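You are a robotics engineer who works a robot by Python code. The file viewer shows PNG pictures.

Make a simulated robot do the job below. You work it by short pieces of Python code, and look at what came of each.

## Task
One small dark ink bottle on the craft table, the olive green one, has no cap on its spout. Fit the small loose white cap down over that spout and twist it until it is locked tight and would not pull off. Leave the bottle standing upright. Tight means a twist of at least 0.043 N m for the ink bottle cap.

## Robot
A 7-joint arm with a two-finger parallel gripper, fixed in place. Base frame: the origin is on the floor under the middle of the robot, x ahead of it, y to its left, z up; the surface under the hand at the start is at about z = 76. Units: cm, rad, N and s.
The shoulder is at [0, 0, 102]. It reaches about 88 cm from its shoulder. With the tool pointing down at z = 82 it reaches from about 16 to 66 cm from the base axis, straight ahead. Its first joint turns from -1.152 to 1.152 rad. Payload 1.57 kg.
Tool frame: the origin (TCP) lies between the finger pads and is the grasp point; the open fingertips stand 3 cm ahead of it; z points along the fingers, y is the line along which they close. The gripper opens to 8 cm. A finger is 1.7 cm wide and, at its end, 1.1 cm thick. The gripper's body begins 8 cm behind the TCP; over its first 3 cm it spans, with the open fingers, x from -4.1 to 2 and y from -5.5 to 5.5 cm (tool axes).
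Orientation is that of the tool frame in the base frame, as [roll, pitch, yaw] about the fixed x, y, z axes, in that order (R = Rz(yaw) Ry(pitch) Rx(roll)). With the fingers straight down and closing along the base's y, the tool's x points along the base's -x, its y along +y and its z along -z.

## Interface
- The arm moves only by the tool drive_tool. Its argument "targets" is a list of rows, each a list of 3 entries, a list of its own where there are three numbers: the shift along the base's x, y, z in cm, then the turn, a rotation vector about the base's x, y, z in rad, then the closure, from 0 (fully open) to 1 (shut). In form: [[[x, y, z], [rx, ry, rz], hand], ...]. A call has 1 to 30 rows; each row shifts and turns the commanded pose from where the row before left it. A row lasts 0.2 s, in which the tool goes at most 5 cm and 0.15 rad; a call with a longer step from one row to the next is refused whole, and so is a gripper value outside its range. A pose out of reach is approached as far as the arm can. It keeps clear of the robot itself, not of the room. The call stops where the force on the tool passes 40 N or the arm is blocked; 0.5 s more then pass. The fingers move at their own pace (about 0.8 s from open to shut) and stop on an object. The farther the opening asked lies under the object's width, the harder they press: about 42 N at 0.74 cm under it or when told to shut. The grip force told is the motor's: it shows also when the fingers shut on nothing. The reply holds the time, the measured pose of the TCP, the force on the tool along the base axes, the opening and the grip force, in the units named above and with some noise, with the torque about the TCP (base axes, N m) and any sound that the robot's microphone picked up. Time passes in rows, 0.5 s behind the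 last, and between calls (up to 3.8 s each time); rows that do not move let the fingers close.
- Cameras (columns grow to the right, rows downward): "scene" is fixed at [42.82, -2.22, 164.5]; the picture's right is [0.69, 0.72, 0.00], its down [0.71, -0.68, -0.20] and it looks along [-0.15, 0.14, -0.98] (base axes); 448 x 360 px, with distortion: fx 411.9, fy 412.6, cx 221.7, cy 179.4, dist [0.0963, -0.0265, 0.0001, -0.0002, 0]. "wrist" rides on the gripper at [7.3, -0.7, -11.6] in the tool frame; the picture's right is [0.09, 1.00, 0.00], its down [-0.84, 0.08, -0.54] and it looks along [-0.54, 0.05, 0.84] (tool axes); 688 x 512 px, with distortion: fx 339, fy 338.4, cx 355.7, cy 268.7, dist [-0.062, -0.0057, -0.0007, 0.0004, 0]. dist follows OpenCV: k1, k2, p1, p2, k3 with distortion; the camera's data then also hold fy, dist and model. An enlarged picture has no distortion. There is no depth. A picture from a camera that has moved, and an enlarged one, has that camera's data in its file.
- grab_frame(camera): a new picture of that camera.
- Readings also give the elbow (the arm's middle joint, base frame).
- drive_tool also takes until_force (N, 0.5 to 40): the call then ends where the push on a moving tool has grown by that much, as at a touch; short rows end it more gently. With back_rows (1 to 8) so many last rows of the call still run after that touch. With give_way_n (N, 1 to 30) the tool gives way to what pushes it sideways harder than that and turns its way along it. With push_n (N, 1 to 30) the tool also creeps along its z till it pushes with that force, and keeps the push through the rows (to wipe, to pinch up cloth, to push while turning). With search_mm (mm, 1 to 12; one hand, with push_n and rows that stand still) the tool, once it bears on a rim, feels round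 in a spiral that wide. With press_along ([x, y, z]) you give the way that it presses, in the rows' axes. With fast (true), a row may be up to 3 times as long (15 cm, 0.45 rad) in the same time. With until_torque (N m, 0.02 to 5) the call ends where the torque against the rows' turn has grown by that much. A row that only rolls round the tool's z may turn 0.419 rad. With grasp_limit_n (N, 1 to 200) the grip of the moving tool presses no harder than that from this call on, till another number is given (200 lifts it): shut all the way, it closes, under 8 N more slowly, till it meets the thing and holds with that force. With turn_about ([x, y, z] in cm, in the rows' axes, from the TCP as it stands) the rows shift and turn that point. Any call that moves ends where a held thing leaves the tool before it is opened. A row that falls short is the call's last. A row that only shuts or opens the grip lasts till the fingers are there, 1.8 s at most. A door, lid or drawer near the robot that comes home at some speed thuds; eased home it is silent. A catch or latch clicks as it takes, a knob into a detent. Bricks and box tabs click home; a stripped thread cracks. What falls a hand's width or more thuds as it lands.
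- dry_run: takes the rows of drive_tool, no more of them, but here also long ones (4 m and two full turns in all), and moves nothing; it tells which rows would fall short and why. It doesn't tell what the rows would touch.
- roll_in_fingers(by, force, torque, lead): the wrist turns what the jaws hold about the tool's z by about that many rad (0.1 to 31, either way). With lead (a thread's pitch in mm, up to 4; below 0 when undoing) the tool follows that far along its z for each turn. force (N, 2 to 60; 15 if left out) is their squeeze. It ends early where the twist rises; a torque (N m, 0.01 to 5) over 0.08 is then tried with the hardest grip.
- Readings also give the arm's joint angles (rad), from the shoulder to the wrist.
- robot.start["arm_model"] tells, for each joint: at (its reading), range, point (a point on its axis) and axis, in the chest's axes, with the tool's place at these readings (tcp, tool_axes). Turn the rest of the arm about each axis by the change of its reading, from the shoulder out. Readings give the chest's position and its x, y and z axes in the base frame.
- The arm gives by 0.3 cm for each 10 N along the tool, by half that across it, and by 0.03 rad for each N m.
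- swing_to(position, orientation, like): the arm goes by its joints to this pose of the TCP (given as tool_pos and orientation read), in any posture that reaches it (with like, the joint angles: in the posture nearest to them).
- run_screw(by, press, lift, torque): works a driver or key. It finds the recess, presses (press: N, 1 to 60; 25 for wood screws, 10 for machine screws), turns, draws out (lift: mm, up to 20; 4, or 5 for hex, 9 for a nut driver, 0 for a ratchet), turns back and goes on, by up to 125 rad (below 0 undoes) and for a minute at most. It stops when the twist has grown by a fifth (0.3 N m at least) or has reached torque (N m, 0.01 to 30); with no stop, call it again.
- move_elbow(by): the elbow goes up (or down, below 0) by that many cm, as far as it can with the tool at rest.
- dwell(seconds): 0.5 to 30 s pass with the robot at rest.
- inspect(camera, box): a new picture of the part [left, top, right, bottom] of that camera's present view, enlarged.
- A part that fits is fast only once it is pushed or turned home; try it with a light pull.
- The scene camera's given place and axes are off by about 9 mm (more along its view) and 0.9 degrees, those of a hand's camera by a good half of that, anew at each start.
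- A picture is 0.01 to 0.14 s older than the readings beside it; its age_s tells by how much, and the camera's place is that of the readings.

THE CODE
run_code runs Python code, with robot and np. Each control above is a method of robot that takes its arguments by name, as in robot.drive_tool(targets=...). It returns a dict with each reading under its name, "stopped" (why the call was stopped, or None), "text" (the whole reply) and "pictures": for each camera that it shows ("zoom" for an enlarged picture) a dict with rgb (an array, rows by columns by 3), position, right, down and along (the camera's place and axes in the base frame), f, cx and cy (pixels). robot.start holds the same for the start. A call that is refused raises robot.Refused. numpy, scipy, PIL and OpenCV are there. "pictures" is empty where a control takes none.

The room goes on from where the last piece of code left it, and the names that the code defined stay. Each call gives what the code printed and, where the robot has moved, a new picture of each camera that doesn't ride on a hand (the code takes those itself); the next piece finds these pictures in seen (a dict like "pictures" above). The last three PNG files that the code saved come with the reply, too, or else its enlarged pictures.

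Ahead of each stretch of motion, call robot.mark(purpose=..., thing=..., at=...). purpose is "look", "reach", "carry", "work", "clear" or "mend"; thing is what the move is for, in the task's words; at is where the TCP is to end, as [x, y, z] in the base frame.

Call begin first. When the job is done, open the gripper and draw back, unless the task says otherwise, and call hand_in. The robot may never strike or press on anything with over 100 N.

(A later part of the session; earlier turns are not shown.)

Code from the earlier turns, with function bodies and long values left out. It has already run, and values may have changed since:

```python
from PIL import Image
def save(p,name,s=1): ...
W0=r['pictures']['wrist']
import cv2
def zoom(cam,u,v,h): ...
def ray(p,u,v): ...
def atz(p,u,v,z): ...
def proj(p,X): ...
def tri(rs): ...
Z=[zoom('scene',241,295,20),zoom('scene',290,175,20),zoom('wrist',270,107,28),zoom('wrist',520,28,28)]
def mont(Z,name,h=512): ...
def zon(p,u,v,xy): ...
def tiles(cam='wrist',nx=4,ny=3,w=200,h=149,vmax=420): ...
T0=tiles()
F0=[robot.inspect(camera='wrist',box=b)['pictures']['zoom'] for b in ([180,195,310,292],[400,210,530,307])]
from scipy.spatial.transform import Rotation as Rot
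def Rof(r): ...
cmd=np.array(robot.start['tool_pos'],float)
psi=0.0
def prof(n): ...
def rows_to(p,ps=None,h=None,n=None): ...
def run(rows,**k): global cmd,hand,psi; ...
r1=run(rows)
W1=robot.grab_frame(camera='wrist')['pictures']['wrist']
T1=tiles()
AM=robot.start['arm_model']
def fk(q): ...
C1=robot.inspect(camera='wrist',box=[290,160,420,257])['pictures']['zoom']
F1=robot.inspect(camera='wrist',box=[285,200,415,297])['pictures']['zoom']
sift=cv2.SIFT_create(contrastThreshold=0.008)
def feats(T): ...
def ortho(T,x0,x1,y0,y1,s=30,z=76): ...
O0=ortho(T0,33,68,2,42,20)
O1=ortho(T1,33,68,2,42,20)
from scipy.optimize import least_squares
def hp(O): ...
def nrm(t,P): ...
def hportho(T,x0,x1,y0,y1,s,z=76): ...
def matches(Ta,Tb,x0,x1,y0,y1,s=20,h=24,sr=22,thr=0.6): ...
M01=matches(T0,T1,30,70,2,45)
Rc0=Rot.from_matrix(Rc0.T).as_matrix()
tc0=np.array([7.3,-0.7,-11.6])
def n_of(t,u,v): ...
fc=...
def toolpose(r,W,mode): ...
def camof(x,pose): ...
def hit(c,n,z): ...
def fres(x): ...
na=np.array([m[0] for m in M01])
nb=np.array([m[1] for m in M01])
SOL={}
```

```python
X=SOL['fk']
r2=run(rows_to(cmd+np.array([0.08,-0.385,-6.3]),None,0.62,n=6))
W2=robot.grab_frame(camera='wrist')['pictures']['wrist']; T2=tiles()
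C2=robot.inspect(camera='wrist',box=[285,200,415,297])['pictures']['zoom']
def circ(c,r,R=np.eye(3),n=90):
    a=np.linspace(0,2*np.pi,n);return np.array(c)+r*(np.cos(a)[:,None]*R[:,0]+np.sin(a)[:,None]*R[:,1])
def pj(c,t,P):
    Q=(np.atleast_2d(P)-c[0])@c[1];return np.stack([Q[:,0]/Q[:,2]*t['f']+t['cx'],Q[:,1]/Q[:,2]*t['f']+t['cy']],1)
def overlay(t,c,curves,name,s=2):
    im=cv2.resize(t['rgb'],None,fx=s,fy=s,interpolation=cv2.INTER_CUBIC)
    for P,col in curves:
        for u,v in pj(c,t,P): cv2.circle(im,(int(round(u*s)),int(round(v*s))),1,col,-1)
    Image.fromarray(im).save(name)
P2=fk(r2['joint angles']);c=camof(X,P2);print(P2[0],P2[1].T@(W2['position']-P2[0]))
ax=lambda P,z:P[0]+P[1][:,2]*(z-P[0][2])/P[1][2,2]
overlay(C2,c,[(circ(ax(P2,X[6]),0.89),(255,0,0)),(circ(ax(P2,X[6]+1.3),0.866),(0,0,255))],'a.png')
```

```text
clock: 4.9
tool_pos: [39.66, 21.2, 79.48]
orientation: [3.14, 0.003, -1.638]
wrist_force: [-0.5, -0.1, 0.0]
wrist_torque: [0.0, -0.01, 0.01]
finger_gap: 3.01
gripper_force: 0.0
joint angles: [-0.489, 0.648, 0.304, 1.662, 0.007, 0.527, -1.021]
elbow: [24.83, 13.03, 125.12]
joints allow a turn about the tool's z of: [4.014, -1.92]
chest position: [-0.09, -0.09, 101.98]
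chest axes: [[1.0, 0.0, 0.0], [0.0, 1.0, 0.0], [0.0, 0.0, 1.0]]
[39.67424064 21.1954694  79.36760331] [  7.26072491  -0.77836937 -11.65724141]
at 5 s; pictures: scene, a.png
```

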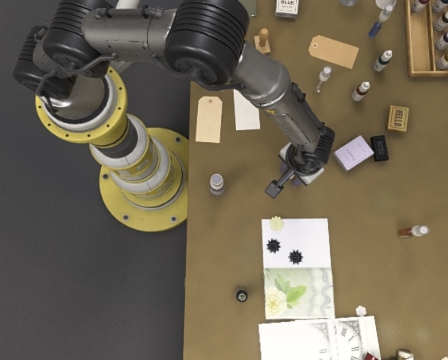

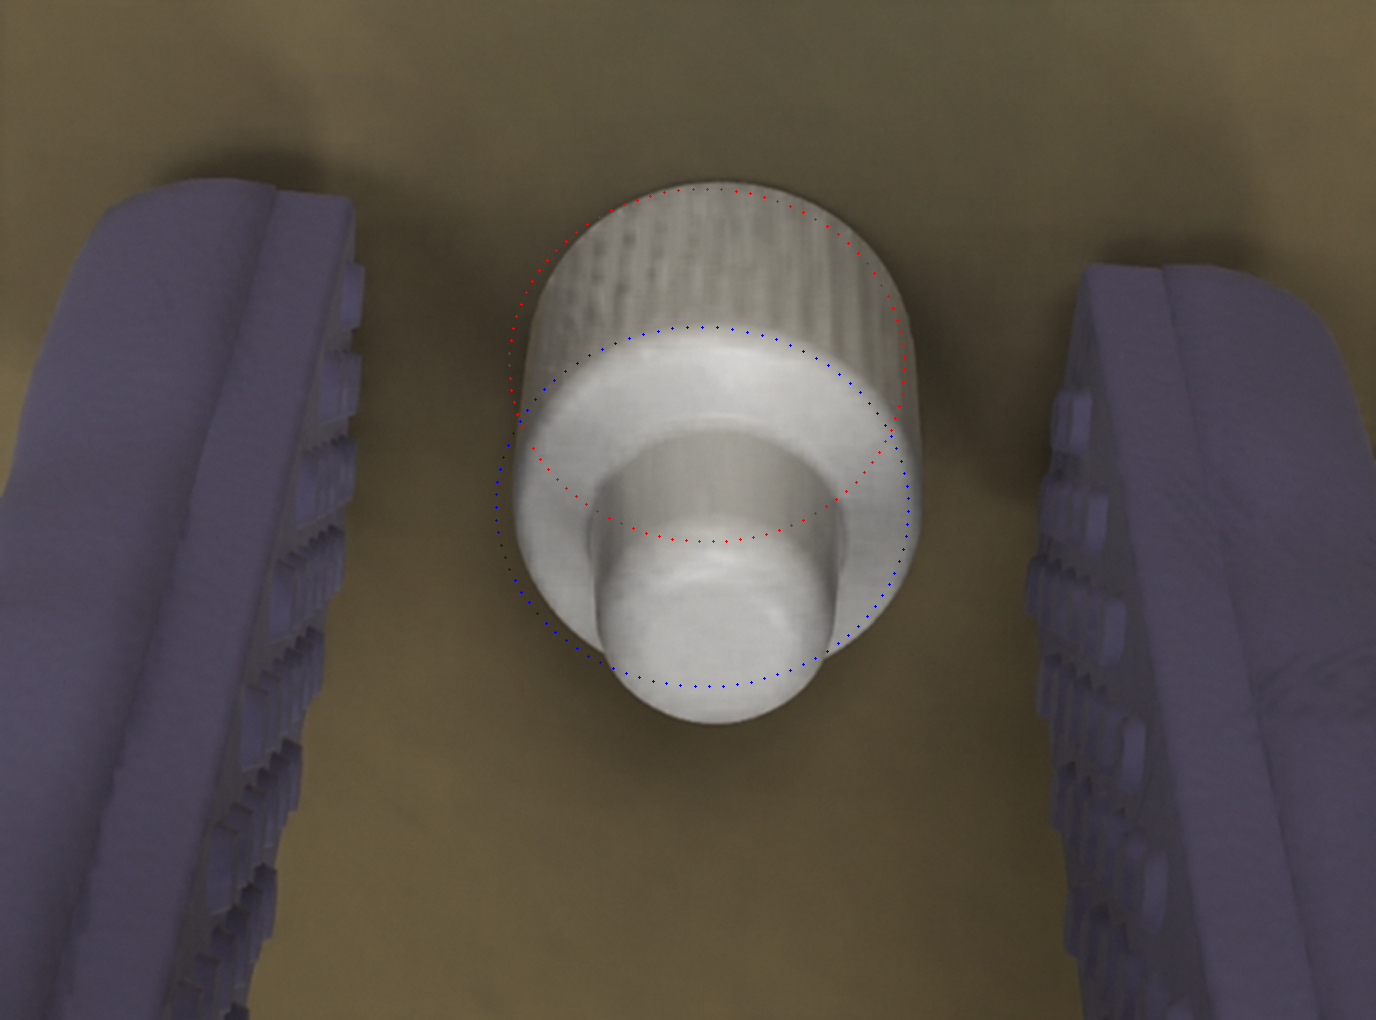

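```python
r3=run([[[0,0,0],[0,0,0],1.0]],grasp_limit_n=28)
C3=robot.inspect(camera='wrist',box=[285,200,415,297])['pictures']['zoom']
P3=fk(r3['joint angles']);c=camof(X,P3)
overlay(C3,c,[(circ(ax(P3,X[6]),0.88),(255,0,0)),(circ(ax(P3,X[6]+1.3),0.86),(0,0,255))],'a.png')
P0=fk(robot.start['joint angles']);P0=(P0[0]+X[10:13],Rot.from_rotvec(X[13:16]).as_matrix()@P0[1]);c0=camof(X,P0)
def fitc(P):
    s=least_squares(lambda q:np.hypot(P[:,0]-q[0],P[:,1]-q[1])-q[2],[*P[:,:2].mean(0),1]);return s.x
B=np.array([hit(c0,n_of(Z[2],u/1.5,v/1.5),X[6]+0.2) for u,v in [(520,217),(555,211),(610,224),(660,259),(695,305),(714,360),(714,405),(700,445)]])
print(fitc(B))
for z in (82,82.5,83): print(hit(c0,n_of(Z[2],406/1.5,471/1.5),z))
```

```text
clock: 6.0
tool_pos: [39.66, 21.21, 79.5]
orientation: [3.14, 0.003, -1.637]
wrist_force: [0.8, 0.4, -0.2]
mean force: [0.11, 0.05, 0.0]
wrist_torque: [0.03, -0.01, 0.0]
finger_gap: 1.6
gripper_force: 24.7
joint angles: [-0.489, 0.648, 0.304, 1.663, 0.007, 0.527, -1.021]
elbow: [24.46, 13.09, 125.54]
joints allow a turn about the tool's z of: [4.014, -1.92]
chest position: [-0.09, -0.09, 101.98]
chest axes: [[1.0, 0.0, 0.0], [0.0, 1.0, 0.0], [0.0, 0.0, 1.0]]
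[50.06304735 -4.23766982  1.2232301 ]
[50.14340713 -4.36811203 82.        ]
[50.06263786 -4.24306386 82.5       ]
[49.98186859 -4.11801569 83.        ]
at 6 s; pictures: scene, a.png
```

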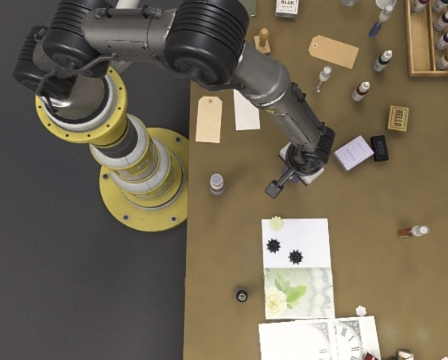

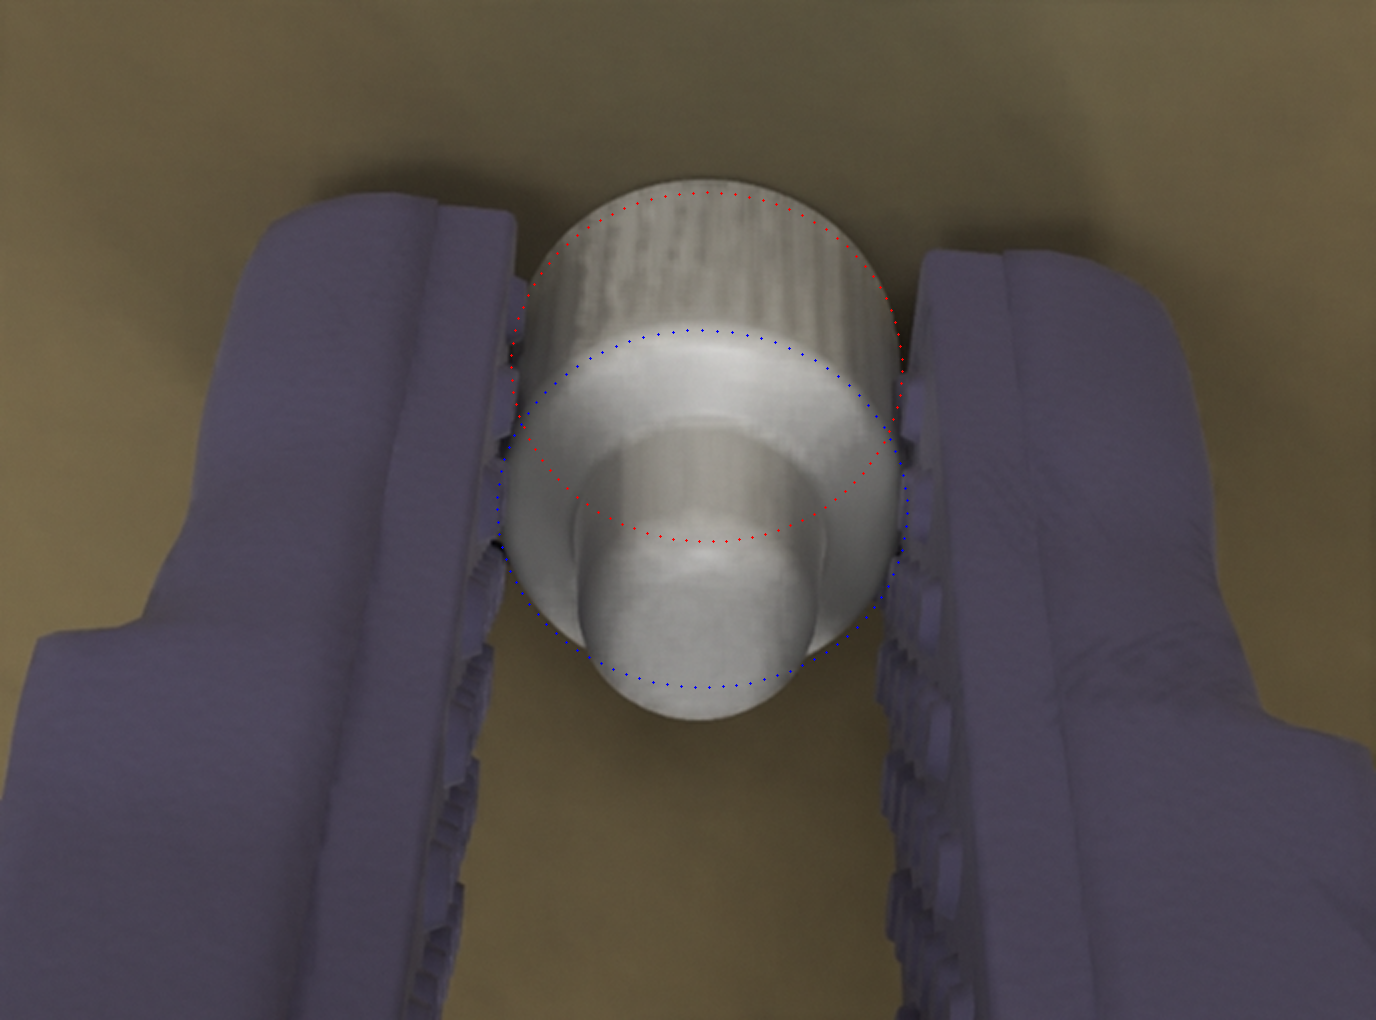

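```python
tgt=np.array([50.08,-4.24,88.4]);d=tgt-cmd;n=14
t=np.linspace(0,1,n+1)
ss=lambda t:(lambda u:u*u*(3-2*u))(np.clip(t,0,1))
sxy=ss((t-0.07)/0.93);sz=ss(t/0.55)*0.7+0.3*np.sin(np.clip(t/0.55,0,1)*np.pi/2)
dps=2.75-psi
rows=[[[float(d[0]*(sxy[i+1]-sxy[i])),float(d[1]*(sxy[i+1]-sxy[i])),float(d[2]*(sz[i+1]-sz[i]))],[0,0,float(dps*(sxy[i+1]-sxy[i]))],1.0] for i in range(n)]
print(robot.dry_run(targets=rows)['text'],max(r[1][2] for r in rows))
robot.mark(purpose='carry',thing='small loose white cap',at=[50.06,-4.24,83.8])
r4=run(rows)
W4=robot.grab_frame(camera='wrist')['pictures']['wrist']; save(W4,'w4.png',1.5); T4=tiles()
C4=robot.inspect(camera='wrist',box=[275,155,435,274])['pictures']['zoom']
B4=robot.inspect(camera='wrist',box=[295,140,410,226])['pictures']['zoom']
P4=fk(r4['joint angles']);c=camof(X,P4);print(P4,P4[1].T@(W4['position']-P4[0]))
bc=np.array([50.06,-4.24,0])
overlay(C4,c,[(circ(P4[0]+3.23*P4[1][:,2],0.88,P4[1]),(255,0,0))],'a.png')
overlay(B4,c,[(circ(bc+[0,0,76.34],1.22),(255,0,0)),(circ(bc+[0,0,81.2],0.53,n=40),(0,0,255)),(circ(bc+[0,0,82.5],0.1,n=10),(255,0,255))],'b.png')
```

```text
every row is in reach 0.143725706900861
clock: 9.3
tool_pos: [50.06, -4.38, 88.34]
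orientation: [-3.141, -0.001, -0.387]
wrist_force: [-0.6, -0.6, 0.4]
wrist_torque: [-0.03, 0.02, 0.02]
finger_gap: 1.6
gripper_force: 24.8
joint angles: [0.086, 0.635, 0.182, 1.471, -0.002, 0.853, -2.838]
elbow: [26.65, -2.24, 127.35]
joints allow a turn about the tool's z of: [5.76, -0.175]
chest position: [-0.09, -0.09, 101.98]
chest axes: [[1.0, 0.0, 0.0], [0.0, 1.0, 0.0], [0.0, 0.0, 1.0]]
(array([49.99512593, -4.34547464, 88.40235081]), array([[ 9.25581393e-01, -3.78548679e-01,  3.88363462e-04],
       [-3.78547693e-01, -9.25580567e-01, -1.55554676e-03],
       [ 9.48311845e-04,  1.29281103e-03, -9.99998720e-01]])) [  7.28722145  -0.75164466 -11.78172554]
at 9 s; pictures: scene, w4.png, a.png, b.png
```

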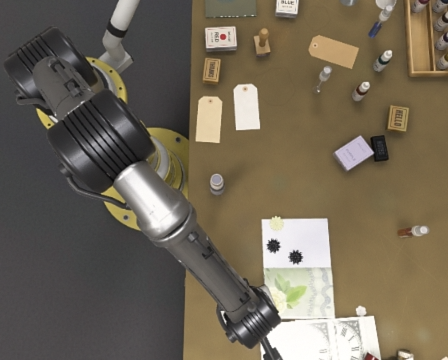

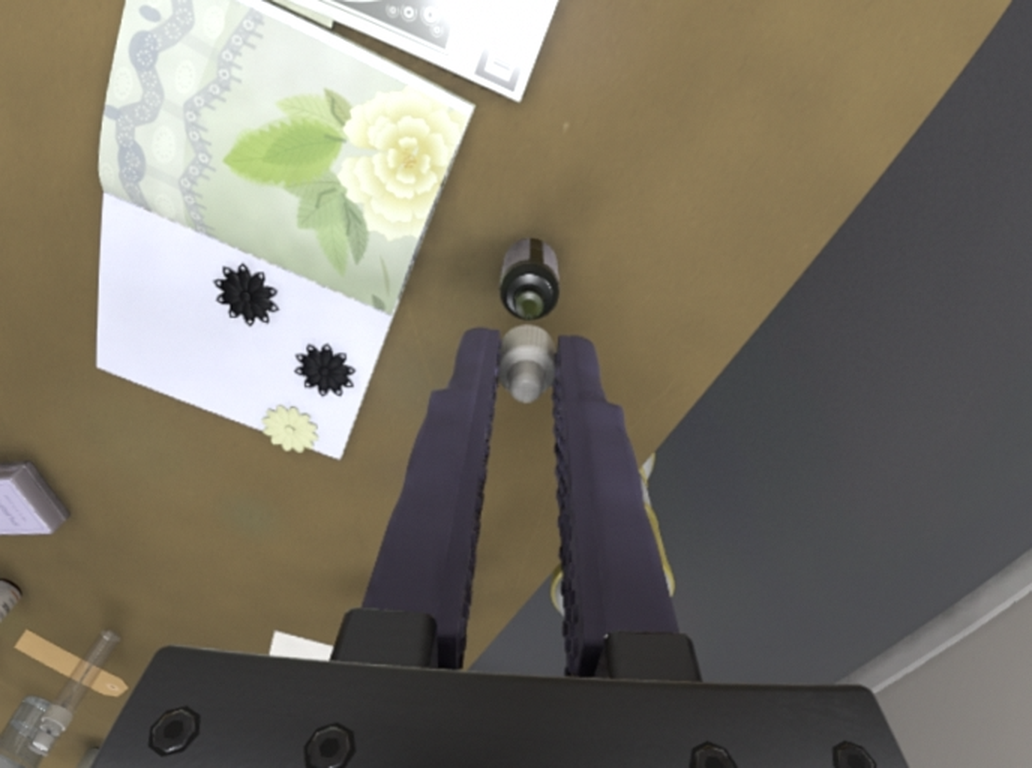

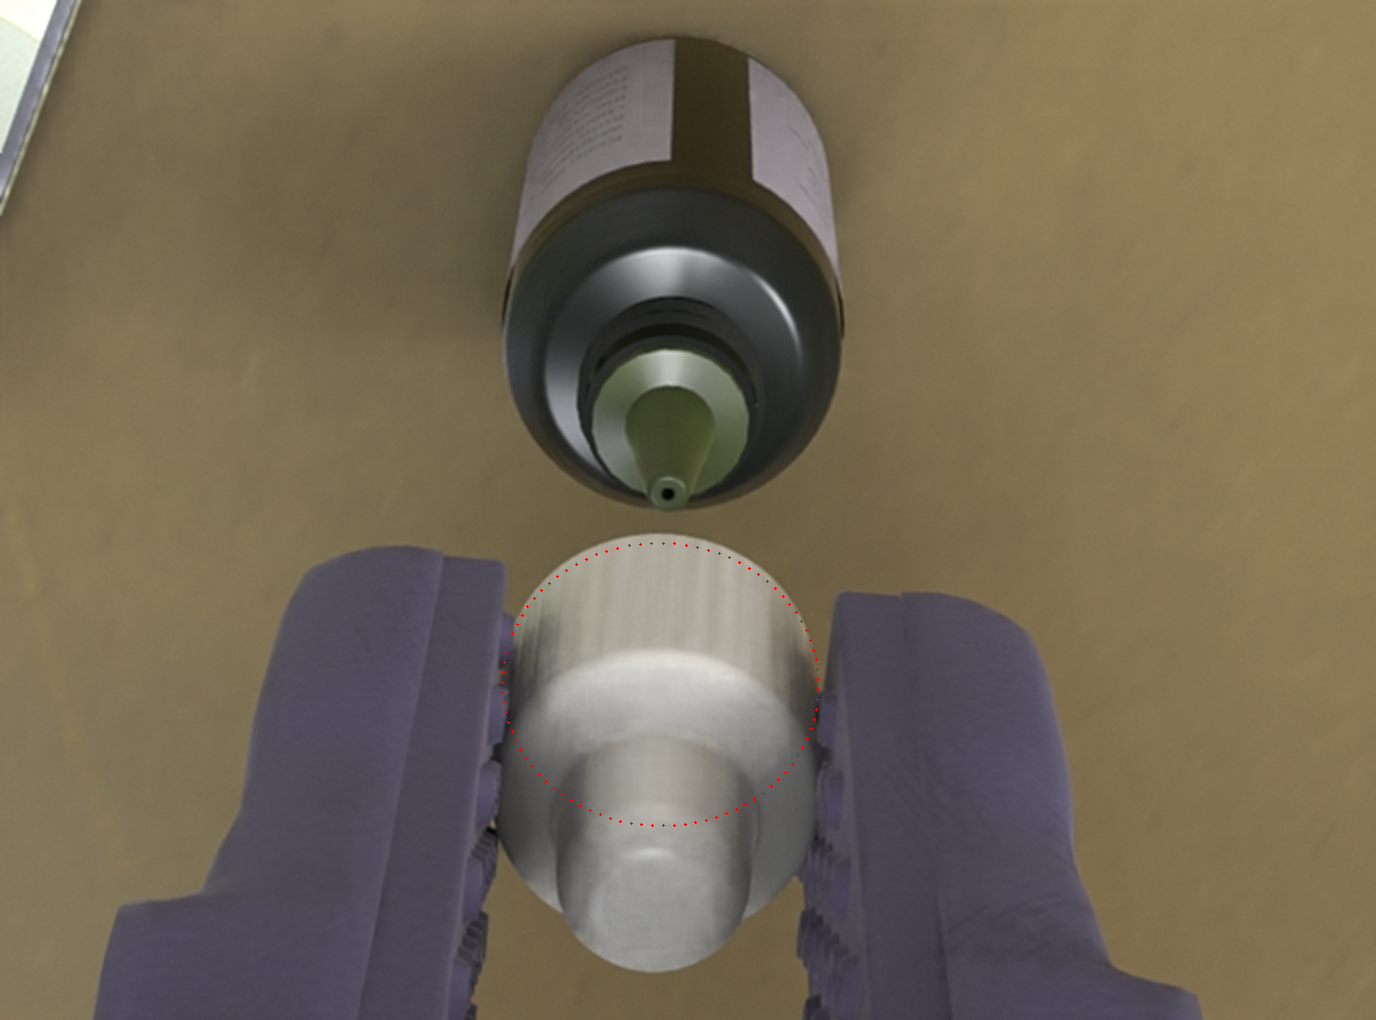

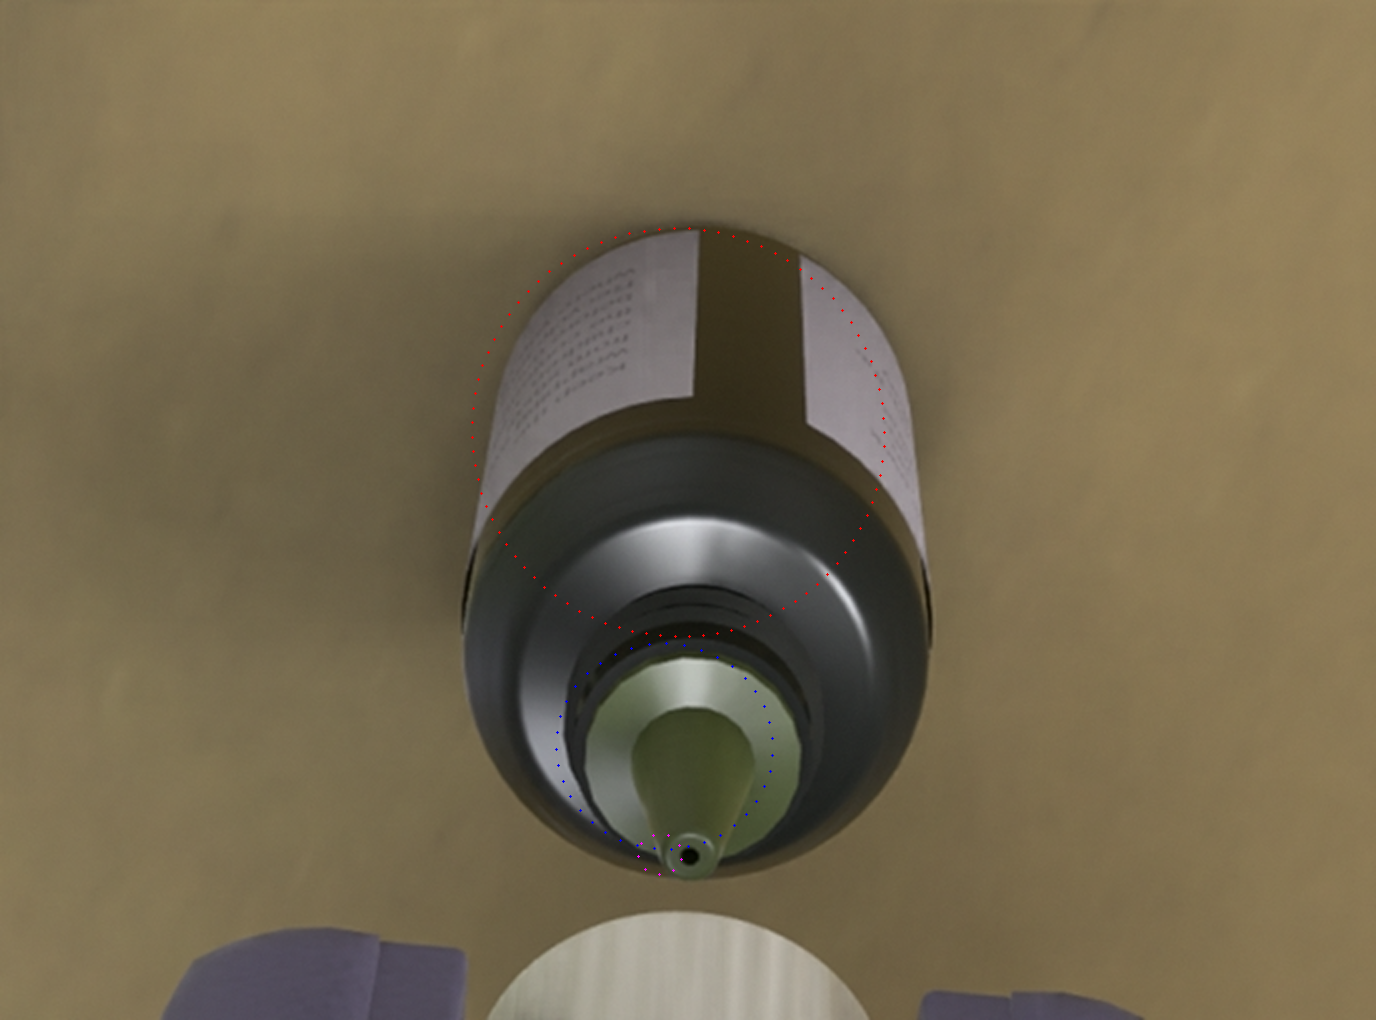

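```python
def tbl(M,Ta):
    out=[]
    for m in M:
        O=ortho(Ta,m[2][0]-1.2,m[2][0]+1.2,m[2][1]-1.2,m[2][1]+1.2,5).astype(int)
        if ((O[...,0]-O[...,2])>20).mean()>0.98: out.append(m)
    return out
M04=tbl(matches(T0,T4,36,68,-18,35),T0);M14=tbl(matches(T1,T4,33,68,5,35),T1);M12=tbl(matches(T1,T2,22,60,8,35),T1);M01b=tbl(M01,T0)
print(len(M04),len(M14),len(M12),len(M01b))
PP=[fk(r['joint angles']) for r in (robot.start,r1,r2,r4)]
MM=[(0,1,M01b),(0,3,M04),(1,3,M14),(1,2,M12)]
MM=[(a,b,np.array([m[0] for m in M]),np.array([m[1] for m in M])) for a,b,M in MM if len(M)]
def poses(x): return [(P[0]+x[10+6*i:13+6*i],Rot.from_rotvec(x[13+6*i:16+6*i]).as_matrix()@P[1]) for i,P in enumerate(PP)]
def f(x):
    cs=[camof(x,P) for P in poses(x)]
    e=[(hit(cs[a],na,x[6])-hit(cs[b],nb,x[6]))[:,:2].ravel()/0.02 for a,b,na,nb in MM]
    return np.concatenate(e+[fres(x),x[:3]/0.3,x[3:6]/0.006,[(x[6]-76)/0.4,(x[7]-3)/0.15],x[10:]/np.tile([0.06]*3+[0.002]*3,len(PP))])
x0=np.zeros(10+6*len(PP));x0[:10]=X[:10]
s=least_squares(f,x0,loss='soft_l1');X2=s.x;print(s.cost,np.round(X2[:10],4));print(np.round(X2[10:].reshape(-1,6),4))
Ps=poses(X2);cs=[camof(X2,P) for P in Ps]
def rr(c,n): d=c[1]@n;return c[0],d/np.linalg.norm(d)
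tip,e=tri([rr(cs[0],n_of(Z[2],406/1.5,471/1.5)),rr(cs[3],n_of(B4,690/2,856/2))]);print('tip',tip,e,Ps[3][1].T@(tip-Ps[3][0]))
nk,e=tri([rr(cs[0],n_of(Z[2],442/1.5,449/1.5)),rr(cs[3],n_of(B4,693/2,760/2))]);print('neck',nk,e,Ps[3][1].T@(nk-Ps[3][0]))
B=np.array([hit(cs[3],n_of(B4,u/2,v/2),X2[6]+0.2) for u,v in [(505,370),(545,297),(620,241),(705,224),(790,248),(865,310),(903,378)]]);print('base',fitc(B))
# cap in the hand
ct=camof(X2,(np.zeros(3),np.eye(3)));zb=Ps[2][0][2]-X2[6];print('cap bottom',zb)
Cb=np.array([hit(ct,n_of(C3,u/2,v/2),zb) for u,v in [(530,290),(570,232),(635,190),(705,178),(780,192),(850,240),(890,305)]]);print('cap',fitc(Cb))
print(Ps[3])
```

```text
95 41 42 121
155.22157238124137 [ 1.150e-02  2.804e-01  5.224e-01  6.600e-03 -6.000e-04 -3.100e-03
  7.606e+01  2.940e+00  9.130e-02  8.163e-01]
[[ 0.0367  0.0117  0.0056 -0.0008  0.0002  0.0006]
 [-0.0265 -0.0487 -0.0625 -0.0006  0.0012 -0.001 ]
 [ 0.0102  0.0005  0.0163  0.0004 -0.0002 -0.0003]
 [-0.0179  0.0285  0.022   0.0007  0.0004  0.0003]]
tip [50.0006242  -4.32674169 82.5371855 ] [np.float64(0.013084926082770915), np.float64(0.013084926082768303)] [ 2.32317781e-02 -4.69825754e-03  5.88716181e+00]
neck [50.00037748 -4.3274769  81.37314357] [np.float64(0.012678537333838908), np.float64(0.012678537333845856)] [ 2.28637591e-02 -4.88923021e-03  7.05120393e+00]
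base [49.98035214 -4.32573607  1.22562947]
cap bottom 3.3238585717655695
cap [ 3.56638750e-02 -7.19565668e-04  8.51816978e-01]
(array([49.9772317 , -4.31698615, 88.42434044]), array([[ 9.25689979e-01, -3.78283269e-01,  1.86674033e-05],
       [-3.78283101e-01, -9.25689603e-01, -9.03026617e-04],
       [ 3.58880082e-04,  8.28901119e-04, -9.99999597e-01]]))
at 9 s; pictures: none, as the robot has not moved
```

```python
r5=run(rows_to(cmd+np.array([0,0,-3.4]),None,1.0,n=5))
def look(r,name='a.png',box=[285,185,415,282]):
    C=robot.inspect(camera='wrist',box=box)['pictures']['zoom']
    P=fk(r['joint angles']);c=camof(X2,P);print('fk',P[0],P[1][:,2],'cam',C['position'])
    overlay(C,c,[(circ(ax(P,X2[6]+0.2)+0.03*P[1][:,0],1.225),(255,0,0)),(circ(P[0]+P[1]@[0.035,0,3.32],0.852,P[1]),(0,0,255))],name)
    return C,P,c
C5,P5,c5=look(r5)
```

```text
clock: 10.7
tool_pos: [50.07, -4.24, 85.14]
orientation: [3.141, -0.004, -0.391]
wrist_force: [0.3, -0.6, 0.8]
wrist_torque: [-0.03, 0.0, -0.02]
finger_gap: 1.6
gripper_force: 24.8
joint angles: [0.084, 0.675, 0.213, 1.47, 0.0, 0.782, -2.836]
elbow: [27.32, -2.19, 125.33]
joints allow a turn about the tool's z of: [5.76, -0.175]
chest position: [-0.09, -0.09, 101.98]
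chest axes: [[1.0, 0.0, 0.0], [0.0, 1.0, 0.0], [0.0, 0.0, 1.0]]
fk [50.08200392 -4.21866741 85.20993858] [ 1.51329909e-03 -1.37416485e-04 -9.99998851e-01] cam [57.11 -6.45 96.77]
at 11 s; pictures: scene, a.png
```

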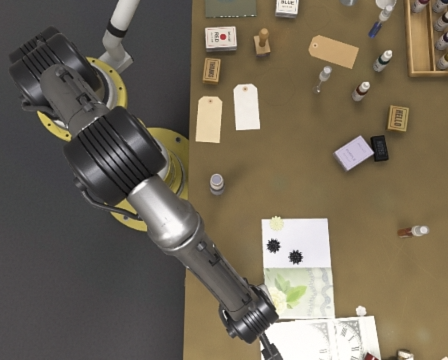

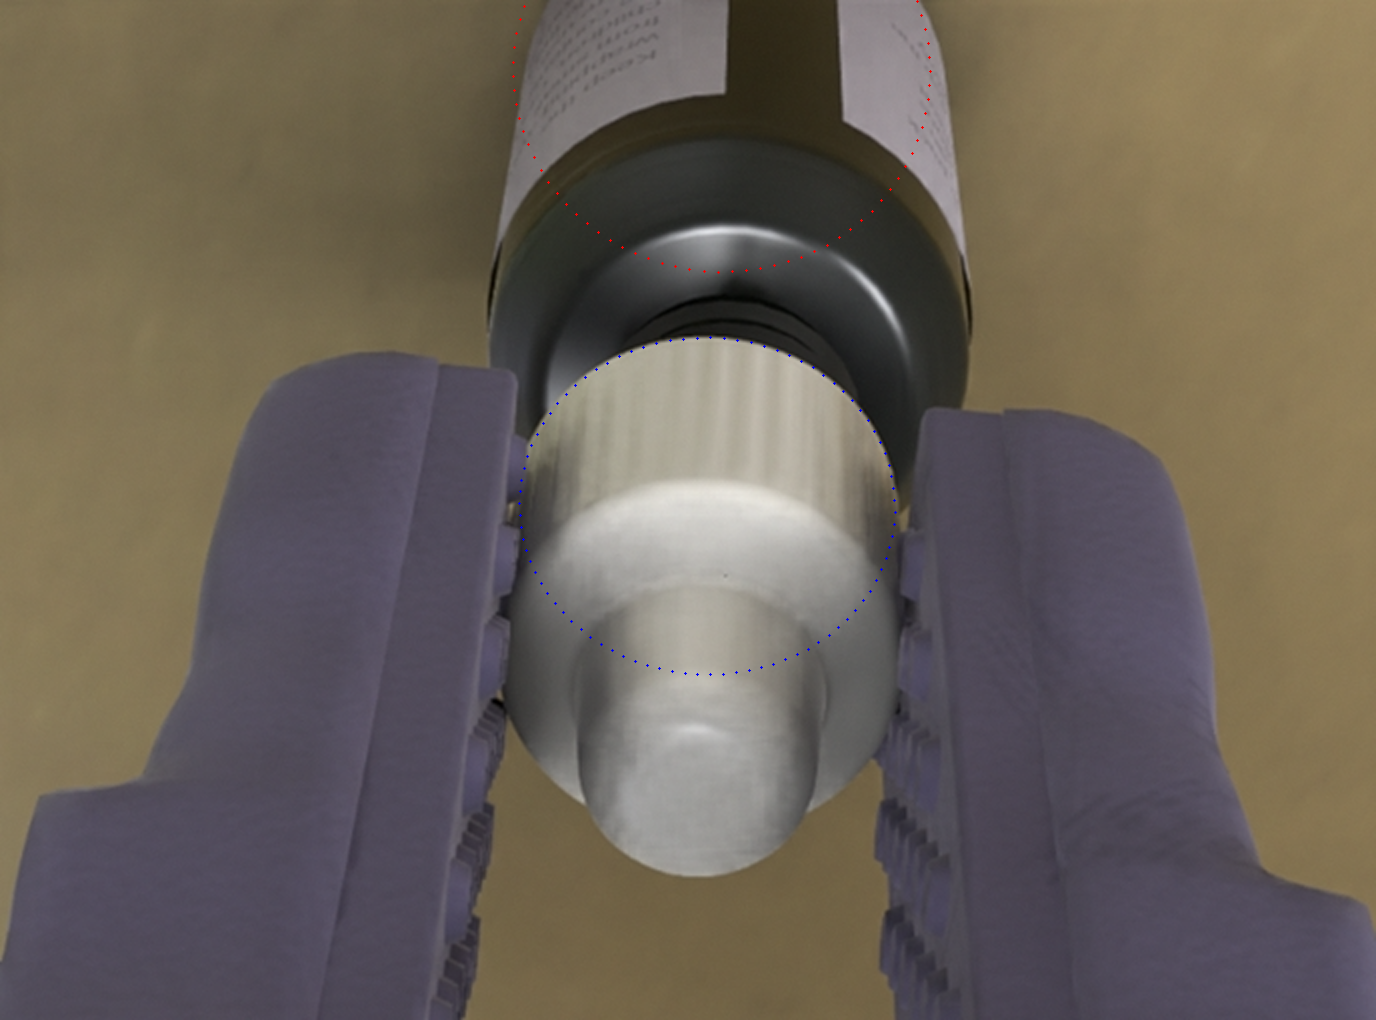

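```python
def locate(r,T,Tr=None,cr=None):
    Tr=T4 if Tr is None else Tr; cr=cs[3] if cr is None else cr
    M=tbl(matches(Tr,T,38,66,-20,14),Tr)
    a=hit(cr,np.array([m[0] for m in M]),X2[6]);nb=np.array([m[1] for m in M]);P=fk(r['joint angles'])
    g=lambda x:(P[0]+x[:3],Rot.from_rotvec(x[3:]).as_matrix()@P[1])
    s=least_squares(lambda x:np.concatenate([(hit(camof(X2,g(x)),nb,X2[6])-a)[:,:2].ravel()/0.02,x[:3]/0.1,x[3:]/0.003]),np.zeros(6),loss='soft_l1')
    Pn=g(s.x);print(len(M),'matches',round(s.cost,1),'tool',Pn[0],Pn[1][:,2],'cap rim',Pn[0]+Pn[1]@[0.035,0,3.32]);return Pn
T5=tiles();P5n=locate(r5,T5)
B5=robot.inspect(camera='wrist',box=[285,160,415,257])['pictures']['zoom']
overlay(B5,camof(X2,P5n),[(circ([49.98,-4.326,X2[6]+0.2],1.225),(255,0,0))],'a.png')
```

```text
43 matches 680.6 tool [50.04777935 -4.28096658 85.14026512] [ 1.30833771e-03  3.59286459e-04 -9.99999085e-01] cap rim [50.08450857 -4.29304686 81.82030576]
at 11 s; pictures: a.png
```

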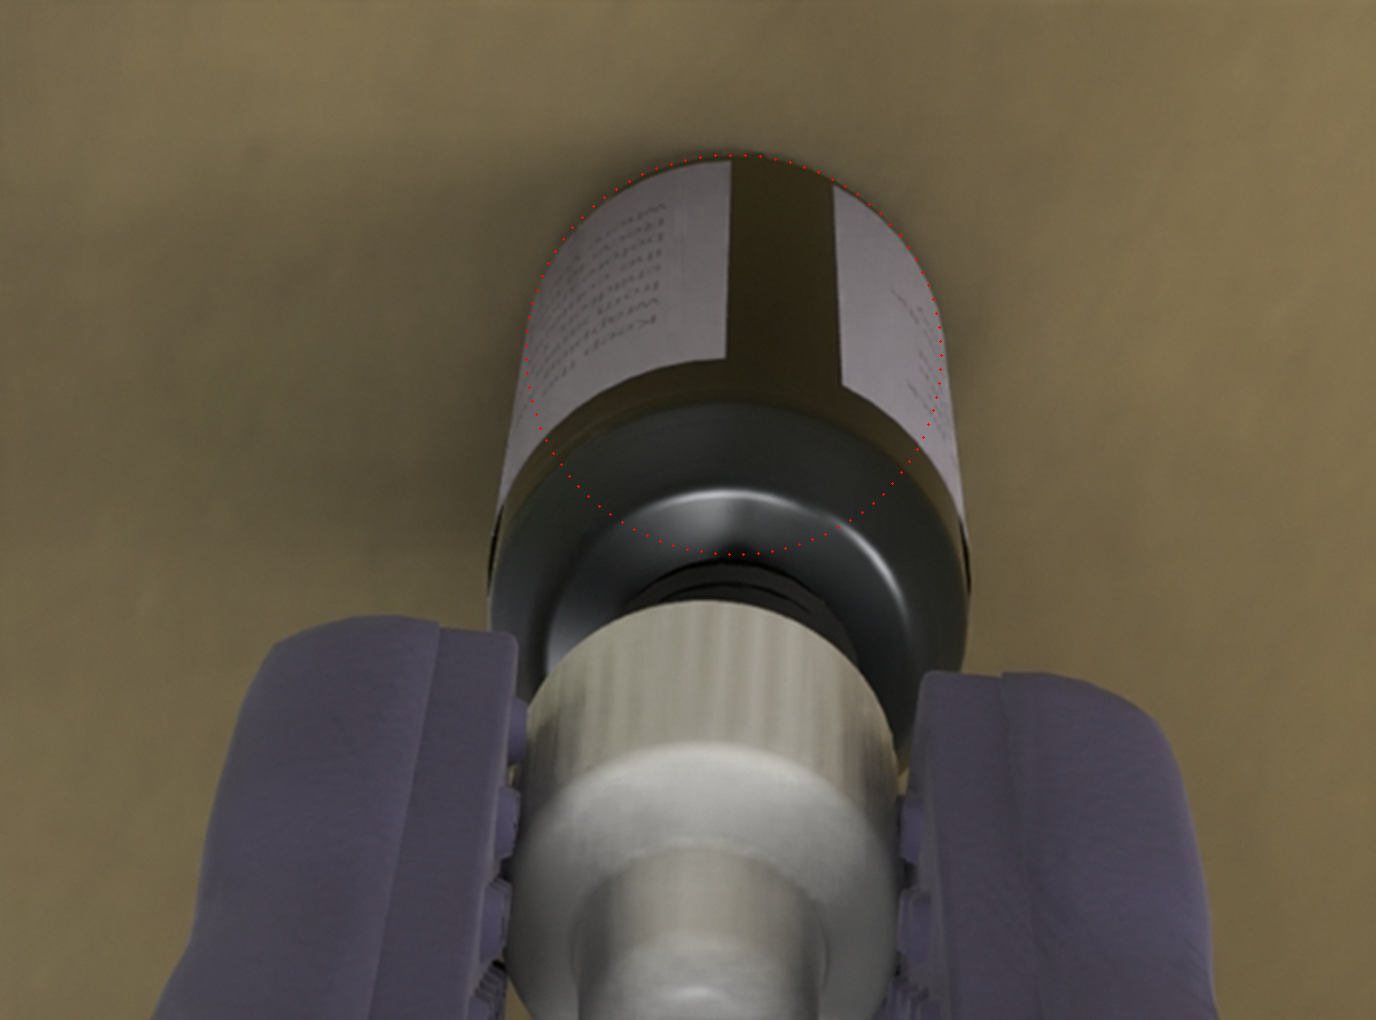

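```python
rows=[[[-0.06,-0.025,-0.2],[0,0,0],1.0],[[-0.03,-0.015,-0.2],[0,0,0],1.0]]+[[[0,0,-0.12],[0,0,0],1.0] for i in range(12)]
r6=run(rows,until_force=3)
T6=tiles();P6n=locate(r6,T6)
B6=robot.inspect(camera='wrist',box=[280,175,425,283])['pictures']['zoom']
def ov(B,Pn,name='a.png'): overlay(B,camof(X2,Pn),[(circ([49.98,-4.326,X2[6]+0.2],1.225),(255,0,0)),(circ(Pn[0]+Pn[1]@[0.035,0,3.32],0.852,Pn[1]),(0,0,255))],name)
ov(B6,P6n)
```

```text
clock: 12.8
tool_pos: [50.14, -4.38, 84.37]
orientation: [3.141, -0.002, -0.391]
wrist_force: [-0.1, 0.0, 1.6]
wrist_torque: [0.0, 0.04, -0.03]
finger_gap: 1.6
gripper_force: 24.6
joint angles: [0.086, 0.686, 0.222, 1.47, 0.0, 0.764, -2.838]
elbow: [28.38, -2.47, 125.28]
joints allow a turn about the tool's z of: [5.76, -0.175]
chest position: [-0.09, -0.09, 101.98]
chest axes: [[1.0, 0.0, 0.0], [0.0, 1.0, 0.0], [0.0, 0.0, 1.0]]
stopped in row 8: the force on the tool changed by as much as was asked; the commanded pose now lies on the row's line, as far along as the tool got
30 matches 120.5 tool [50.00121669 -4.30317243 84.29188848] [-0.00112708 -0.00113331 -0.99999873] cap rim [50.02986023 -4.32020838 80.97187125]
at 13 s; pictures: scene, a.png
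```

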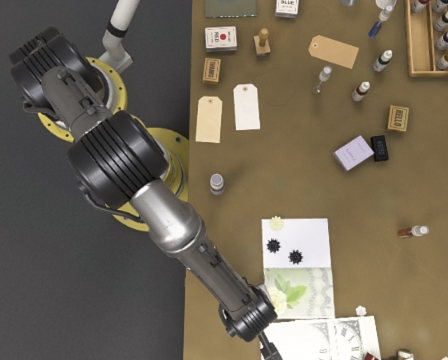

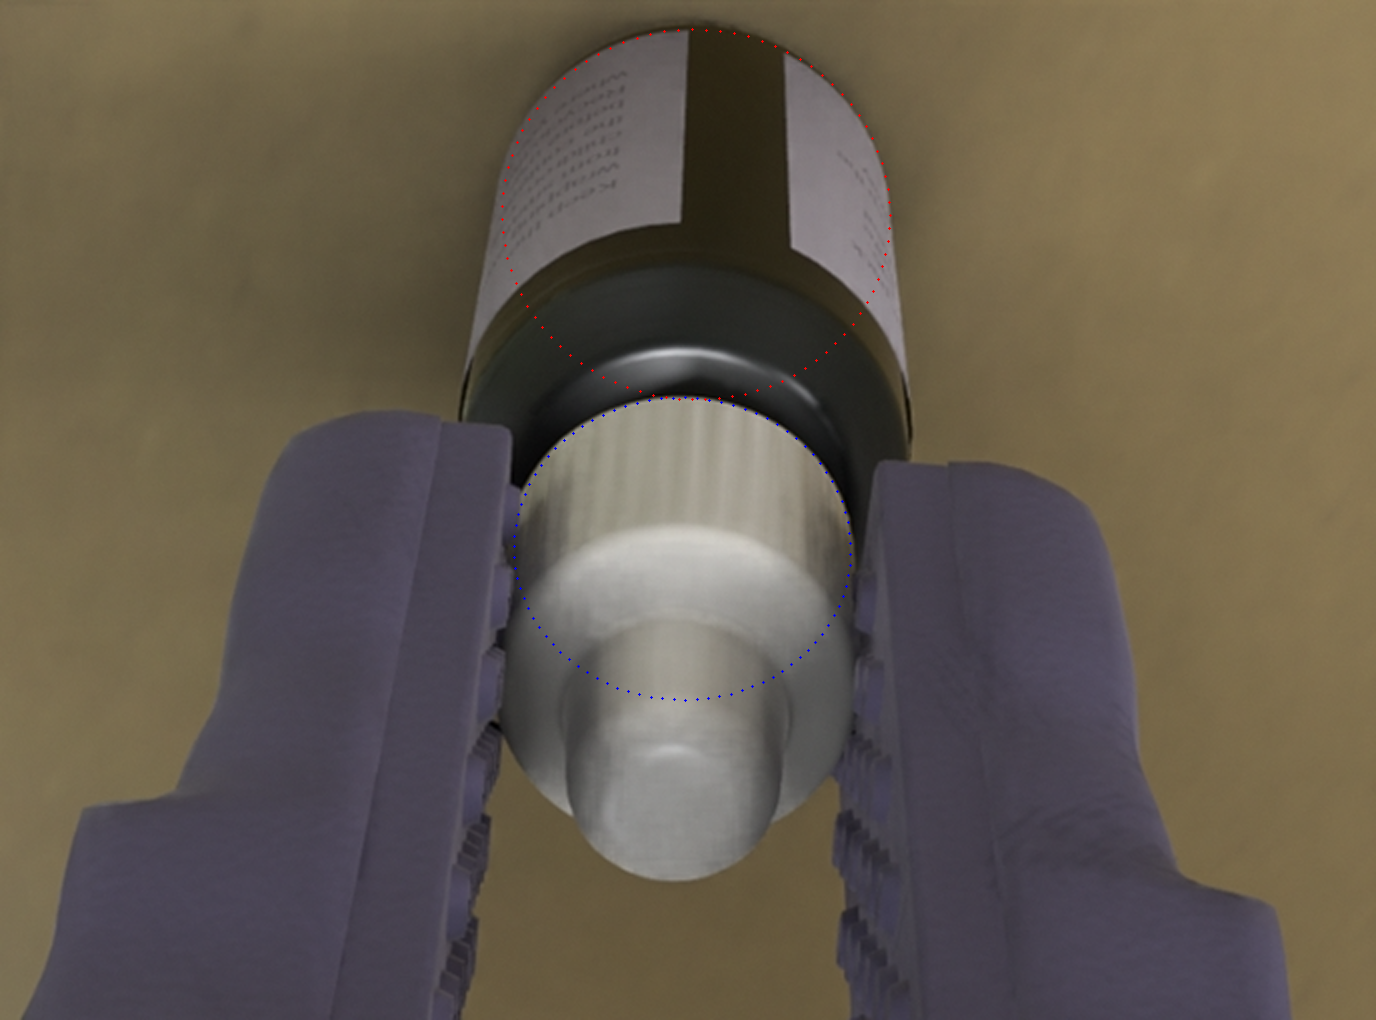

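```python
robot.mark(purpose='work',thing='small loose white cap',at=[50.05,-4.33,83.9])
rows=[[[0,0,0],[0,0,-a],1.0] for a in [0.05,0.1,0.15,0.2]+[0.25]*12]
r7=run(rows,push_n=10,until_torque=0.07)
B7=robot.inspect(camera='wrist',box=[280,175,425,283])['pictures']['zoom']
T7=tiles();P7n=locate(r7,T7);ov(B7,P7n)
```

```text
clock: 16.5
tool_pos: [50.14, -4.33, 84.15]
orientation: [3.138, 0.004, 2.395]
wrist_force: [-1.4, 0.1, 10.4]
wrist_torque: [-0.03, 0.08, 0.01]
finger_gap: 1.6
gripper_force: 24.2
joint angles: [0.086, 0.67, 0.267, 1.438, 0.002, 0.763, 0.658]
elbow: [28.1, -2.51, 125.22]
joints allow a turn about the tool's z of: [2.269, -3.665]
chest position: [-0.1, -0.09, 101.98]
chest axes: [[1.0, 0.0, 0.0002], [0.0, 1.0, 0.0], [-0.0002, 0.0, 1.0]]
14 matches 3.2 tool [50.24041895 -4.33940414 84.14501397] [ 4.34303536e-03 -1.00463916e-04 -9.99990569e-01] cap rim [50.22911809 -4.31599991 80.8249312 ]
at 16 s; pictures: scene, a.png
```

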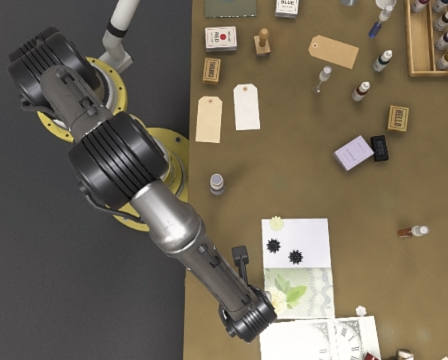

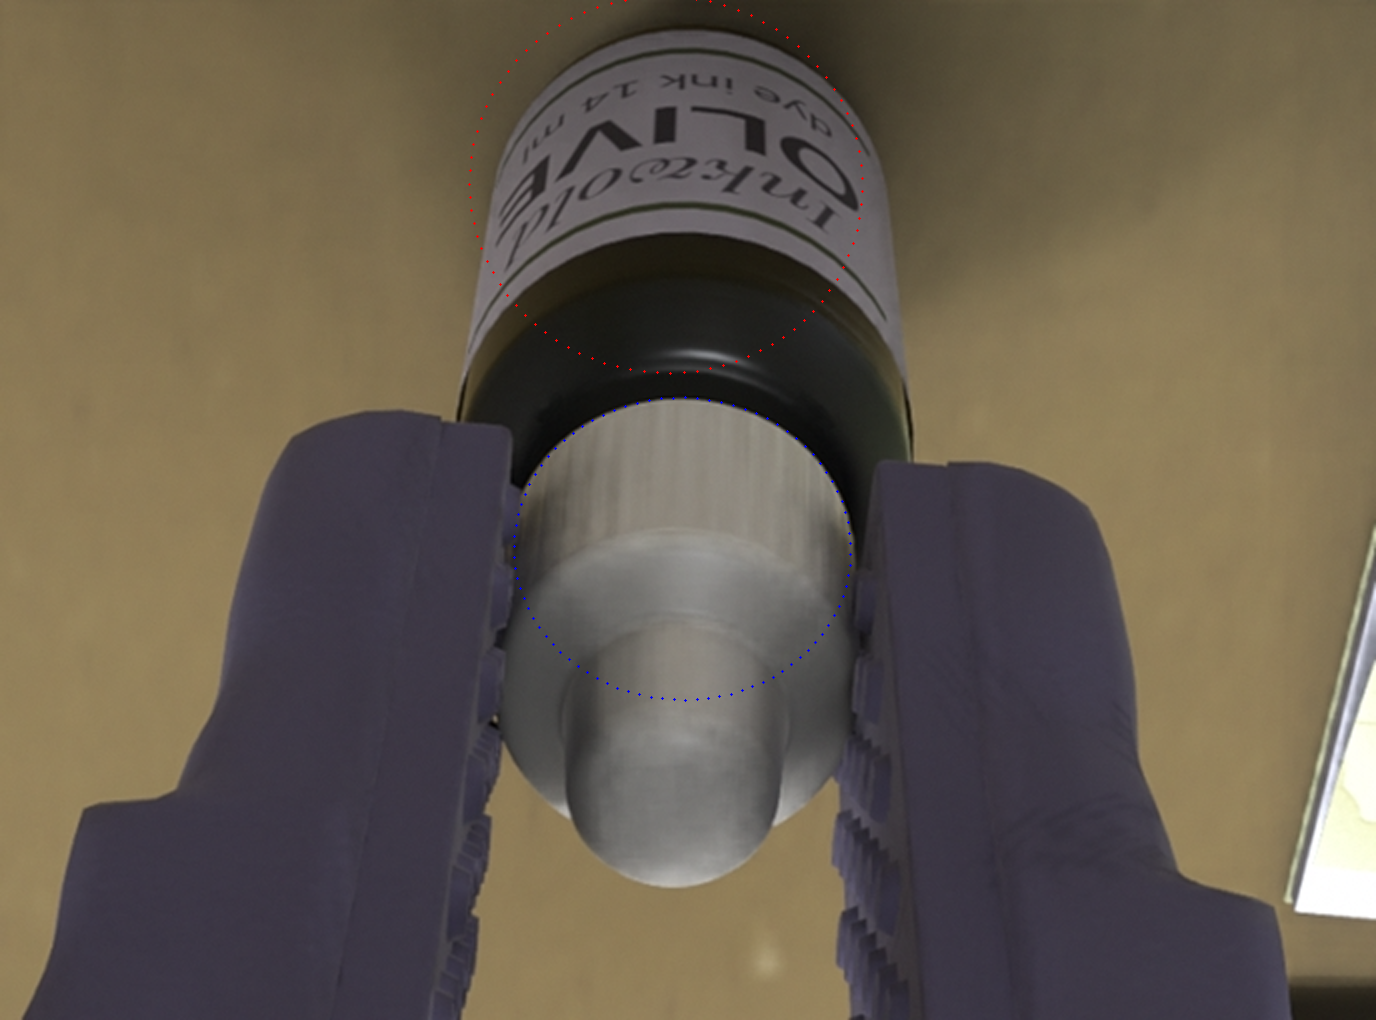

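```python
rows=[[[0,0,0],[0,0,-a],1.0] for a in [0.1]+[0.15]*14]
r8=run(rows,push_n=12,until_torque=0.07)
B8=robot.inspect(camera='wrist',box=[280,175,425,283])['pictures']['zoom']
T8=tiles();P8n=locate(r8,T8);ov(B8,P8n)
```

```text
clock: 20.0
tool_pos: [50.18, -4.32, 83.92]
orientation: [3.137, -0.006, 0.189]
wrist_force: [-1.1, -0.8, 11.2]
wrist_torque: [0.0, 0.04, 0.01]
finger_gap: 1.6
gripper_force: 24.4
joint angles: [0.084, 0.661, 0.291, 1.421, -0.002, 0.764, 2.869]
elbow: [28.14, -2.56, 125.13]
joints allow a turn about the tool's z of: [0.0, -5.76]
chest position: [-0.11, -0.09, 101.98]
chest axes: [[1.0, 0.0, 0.0002], [0.0, 1.0, 0.0], [-0.0002, 0.0, 1.0]]
15 matches 3.0 tool [50.24493092 -4.32029142 83.97191908] [ 0.00514416 -0.00340842 -0.99998096] cap rim [50.29637948 -4.32499805 80.65213655]
at 20 s; pictures: scene, a.png
```

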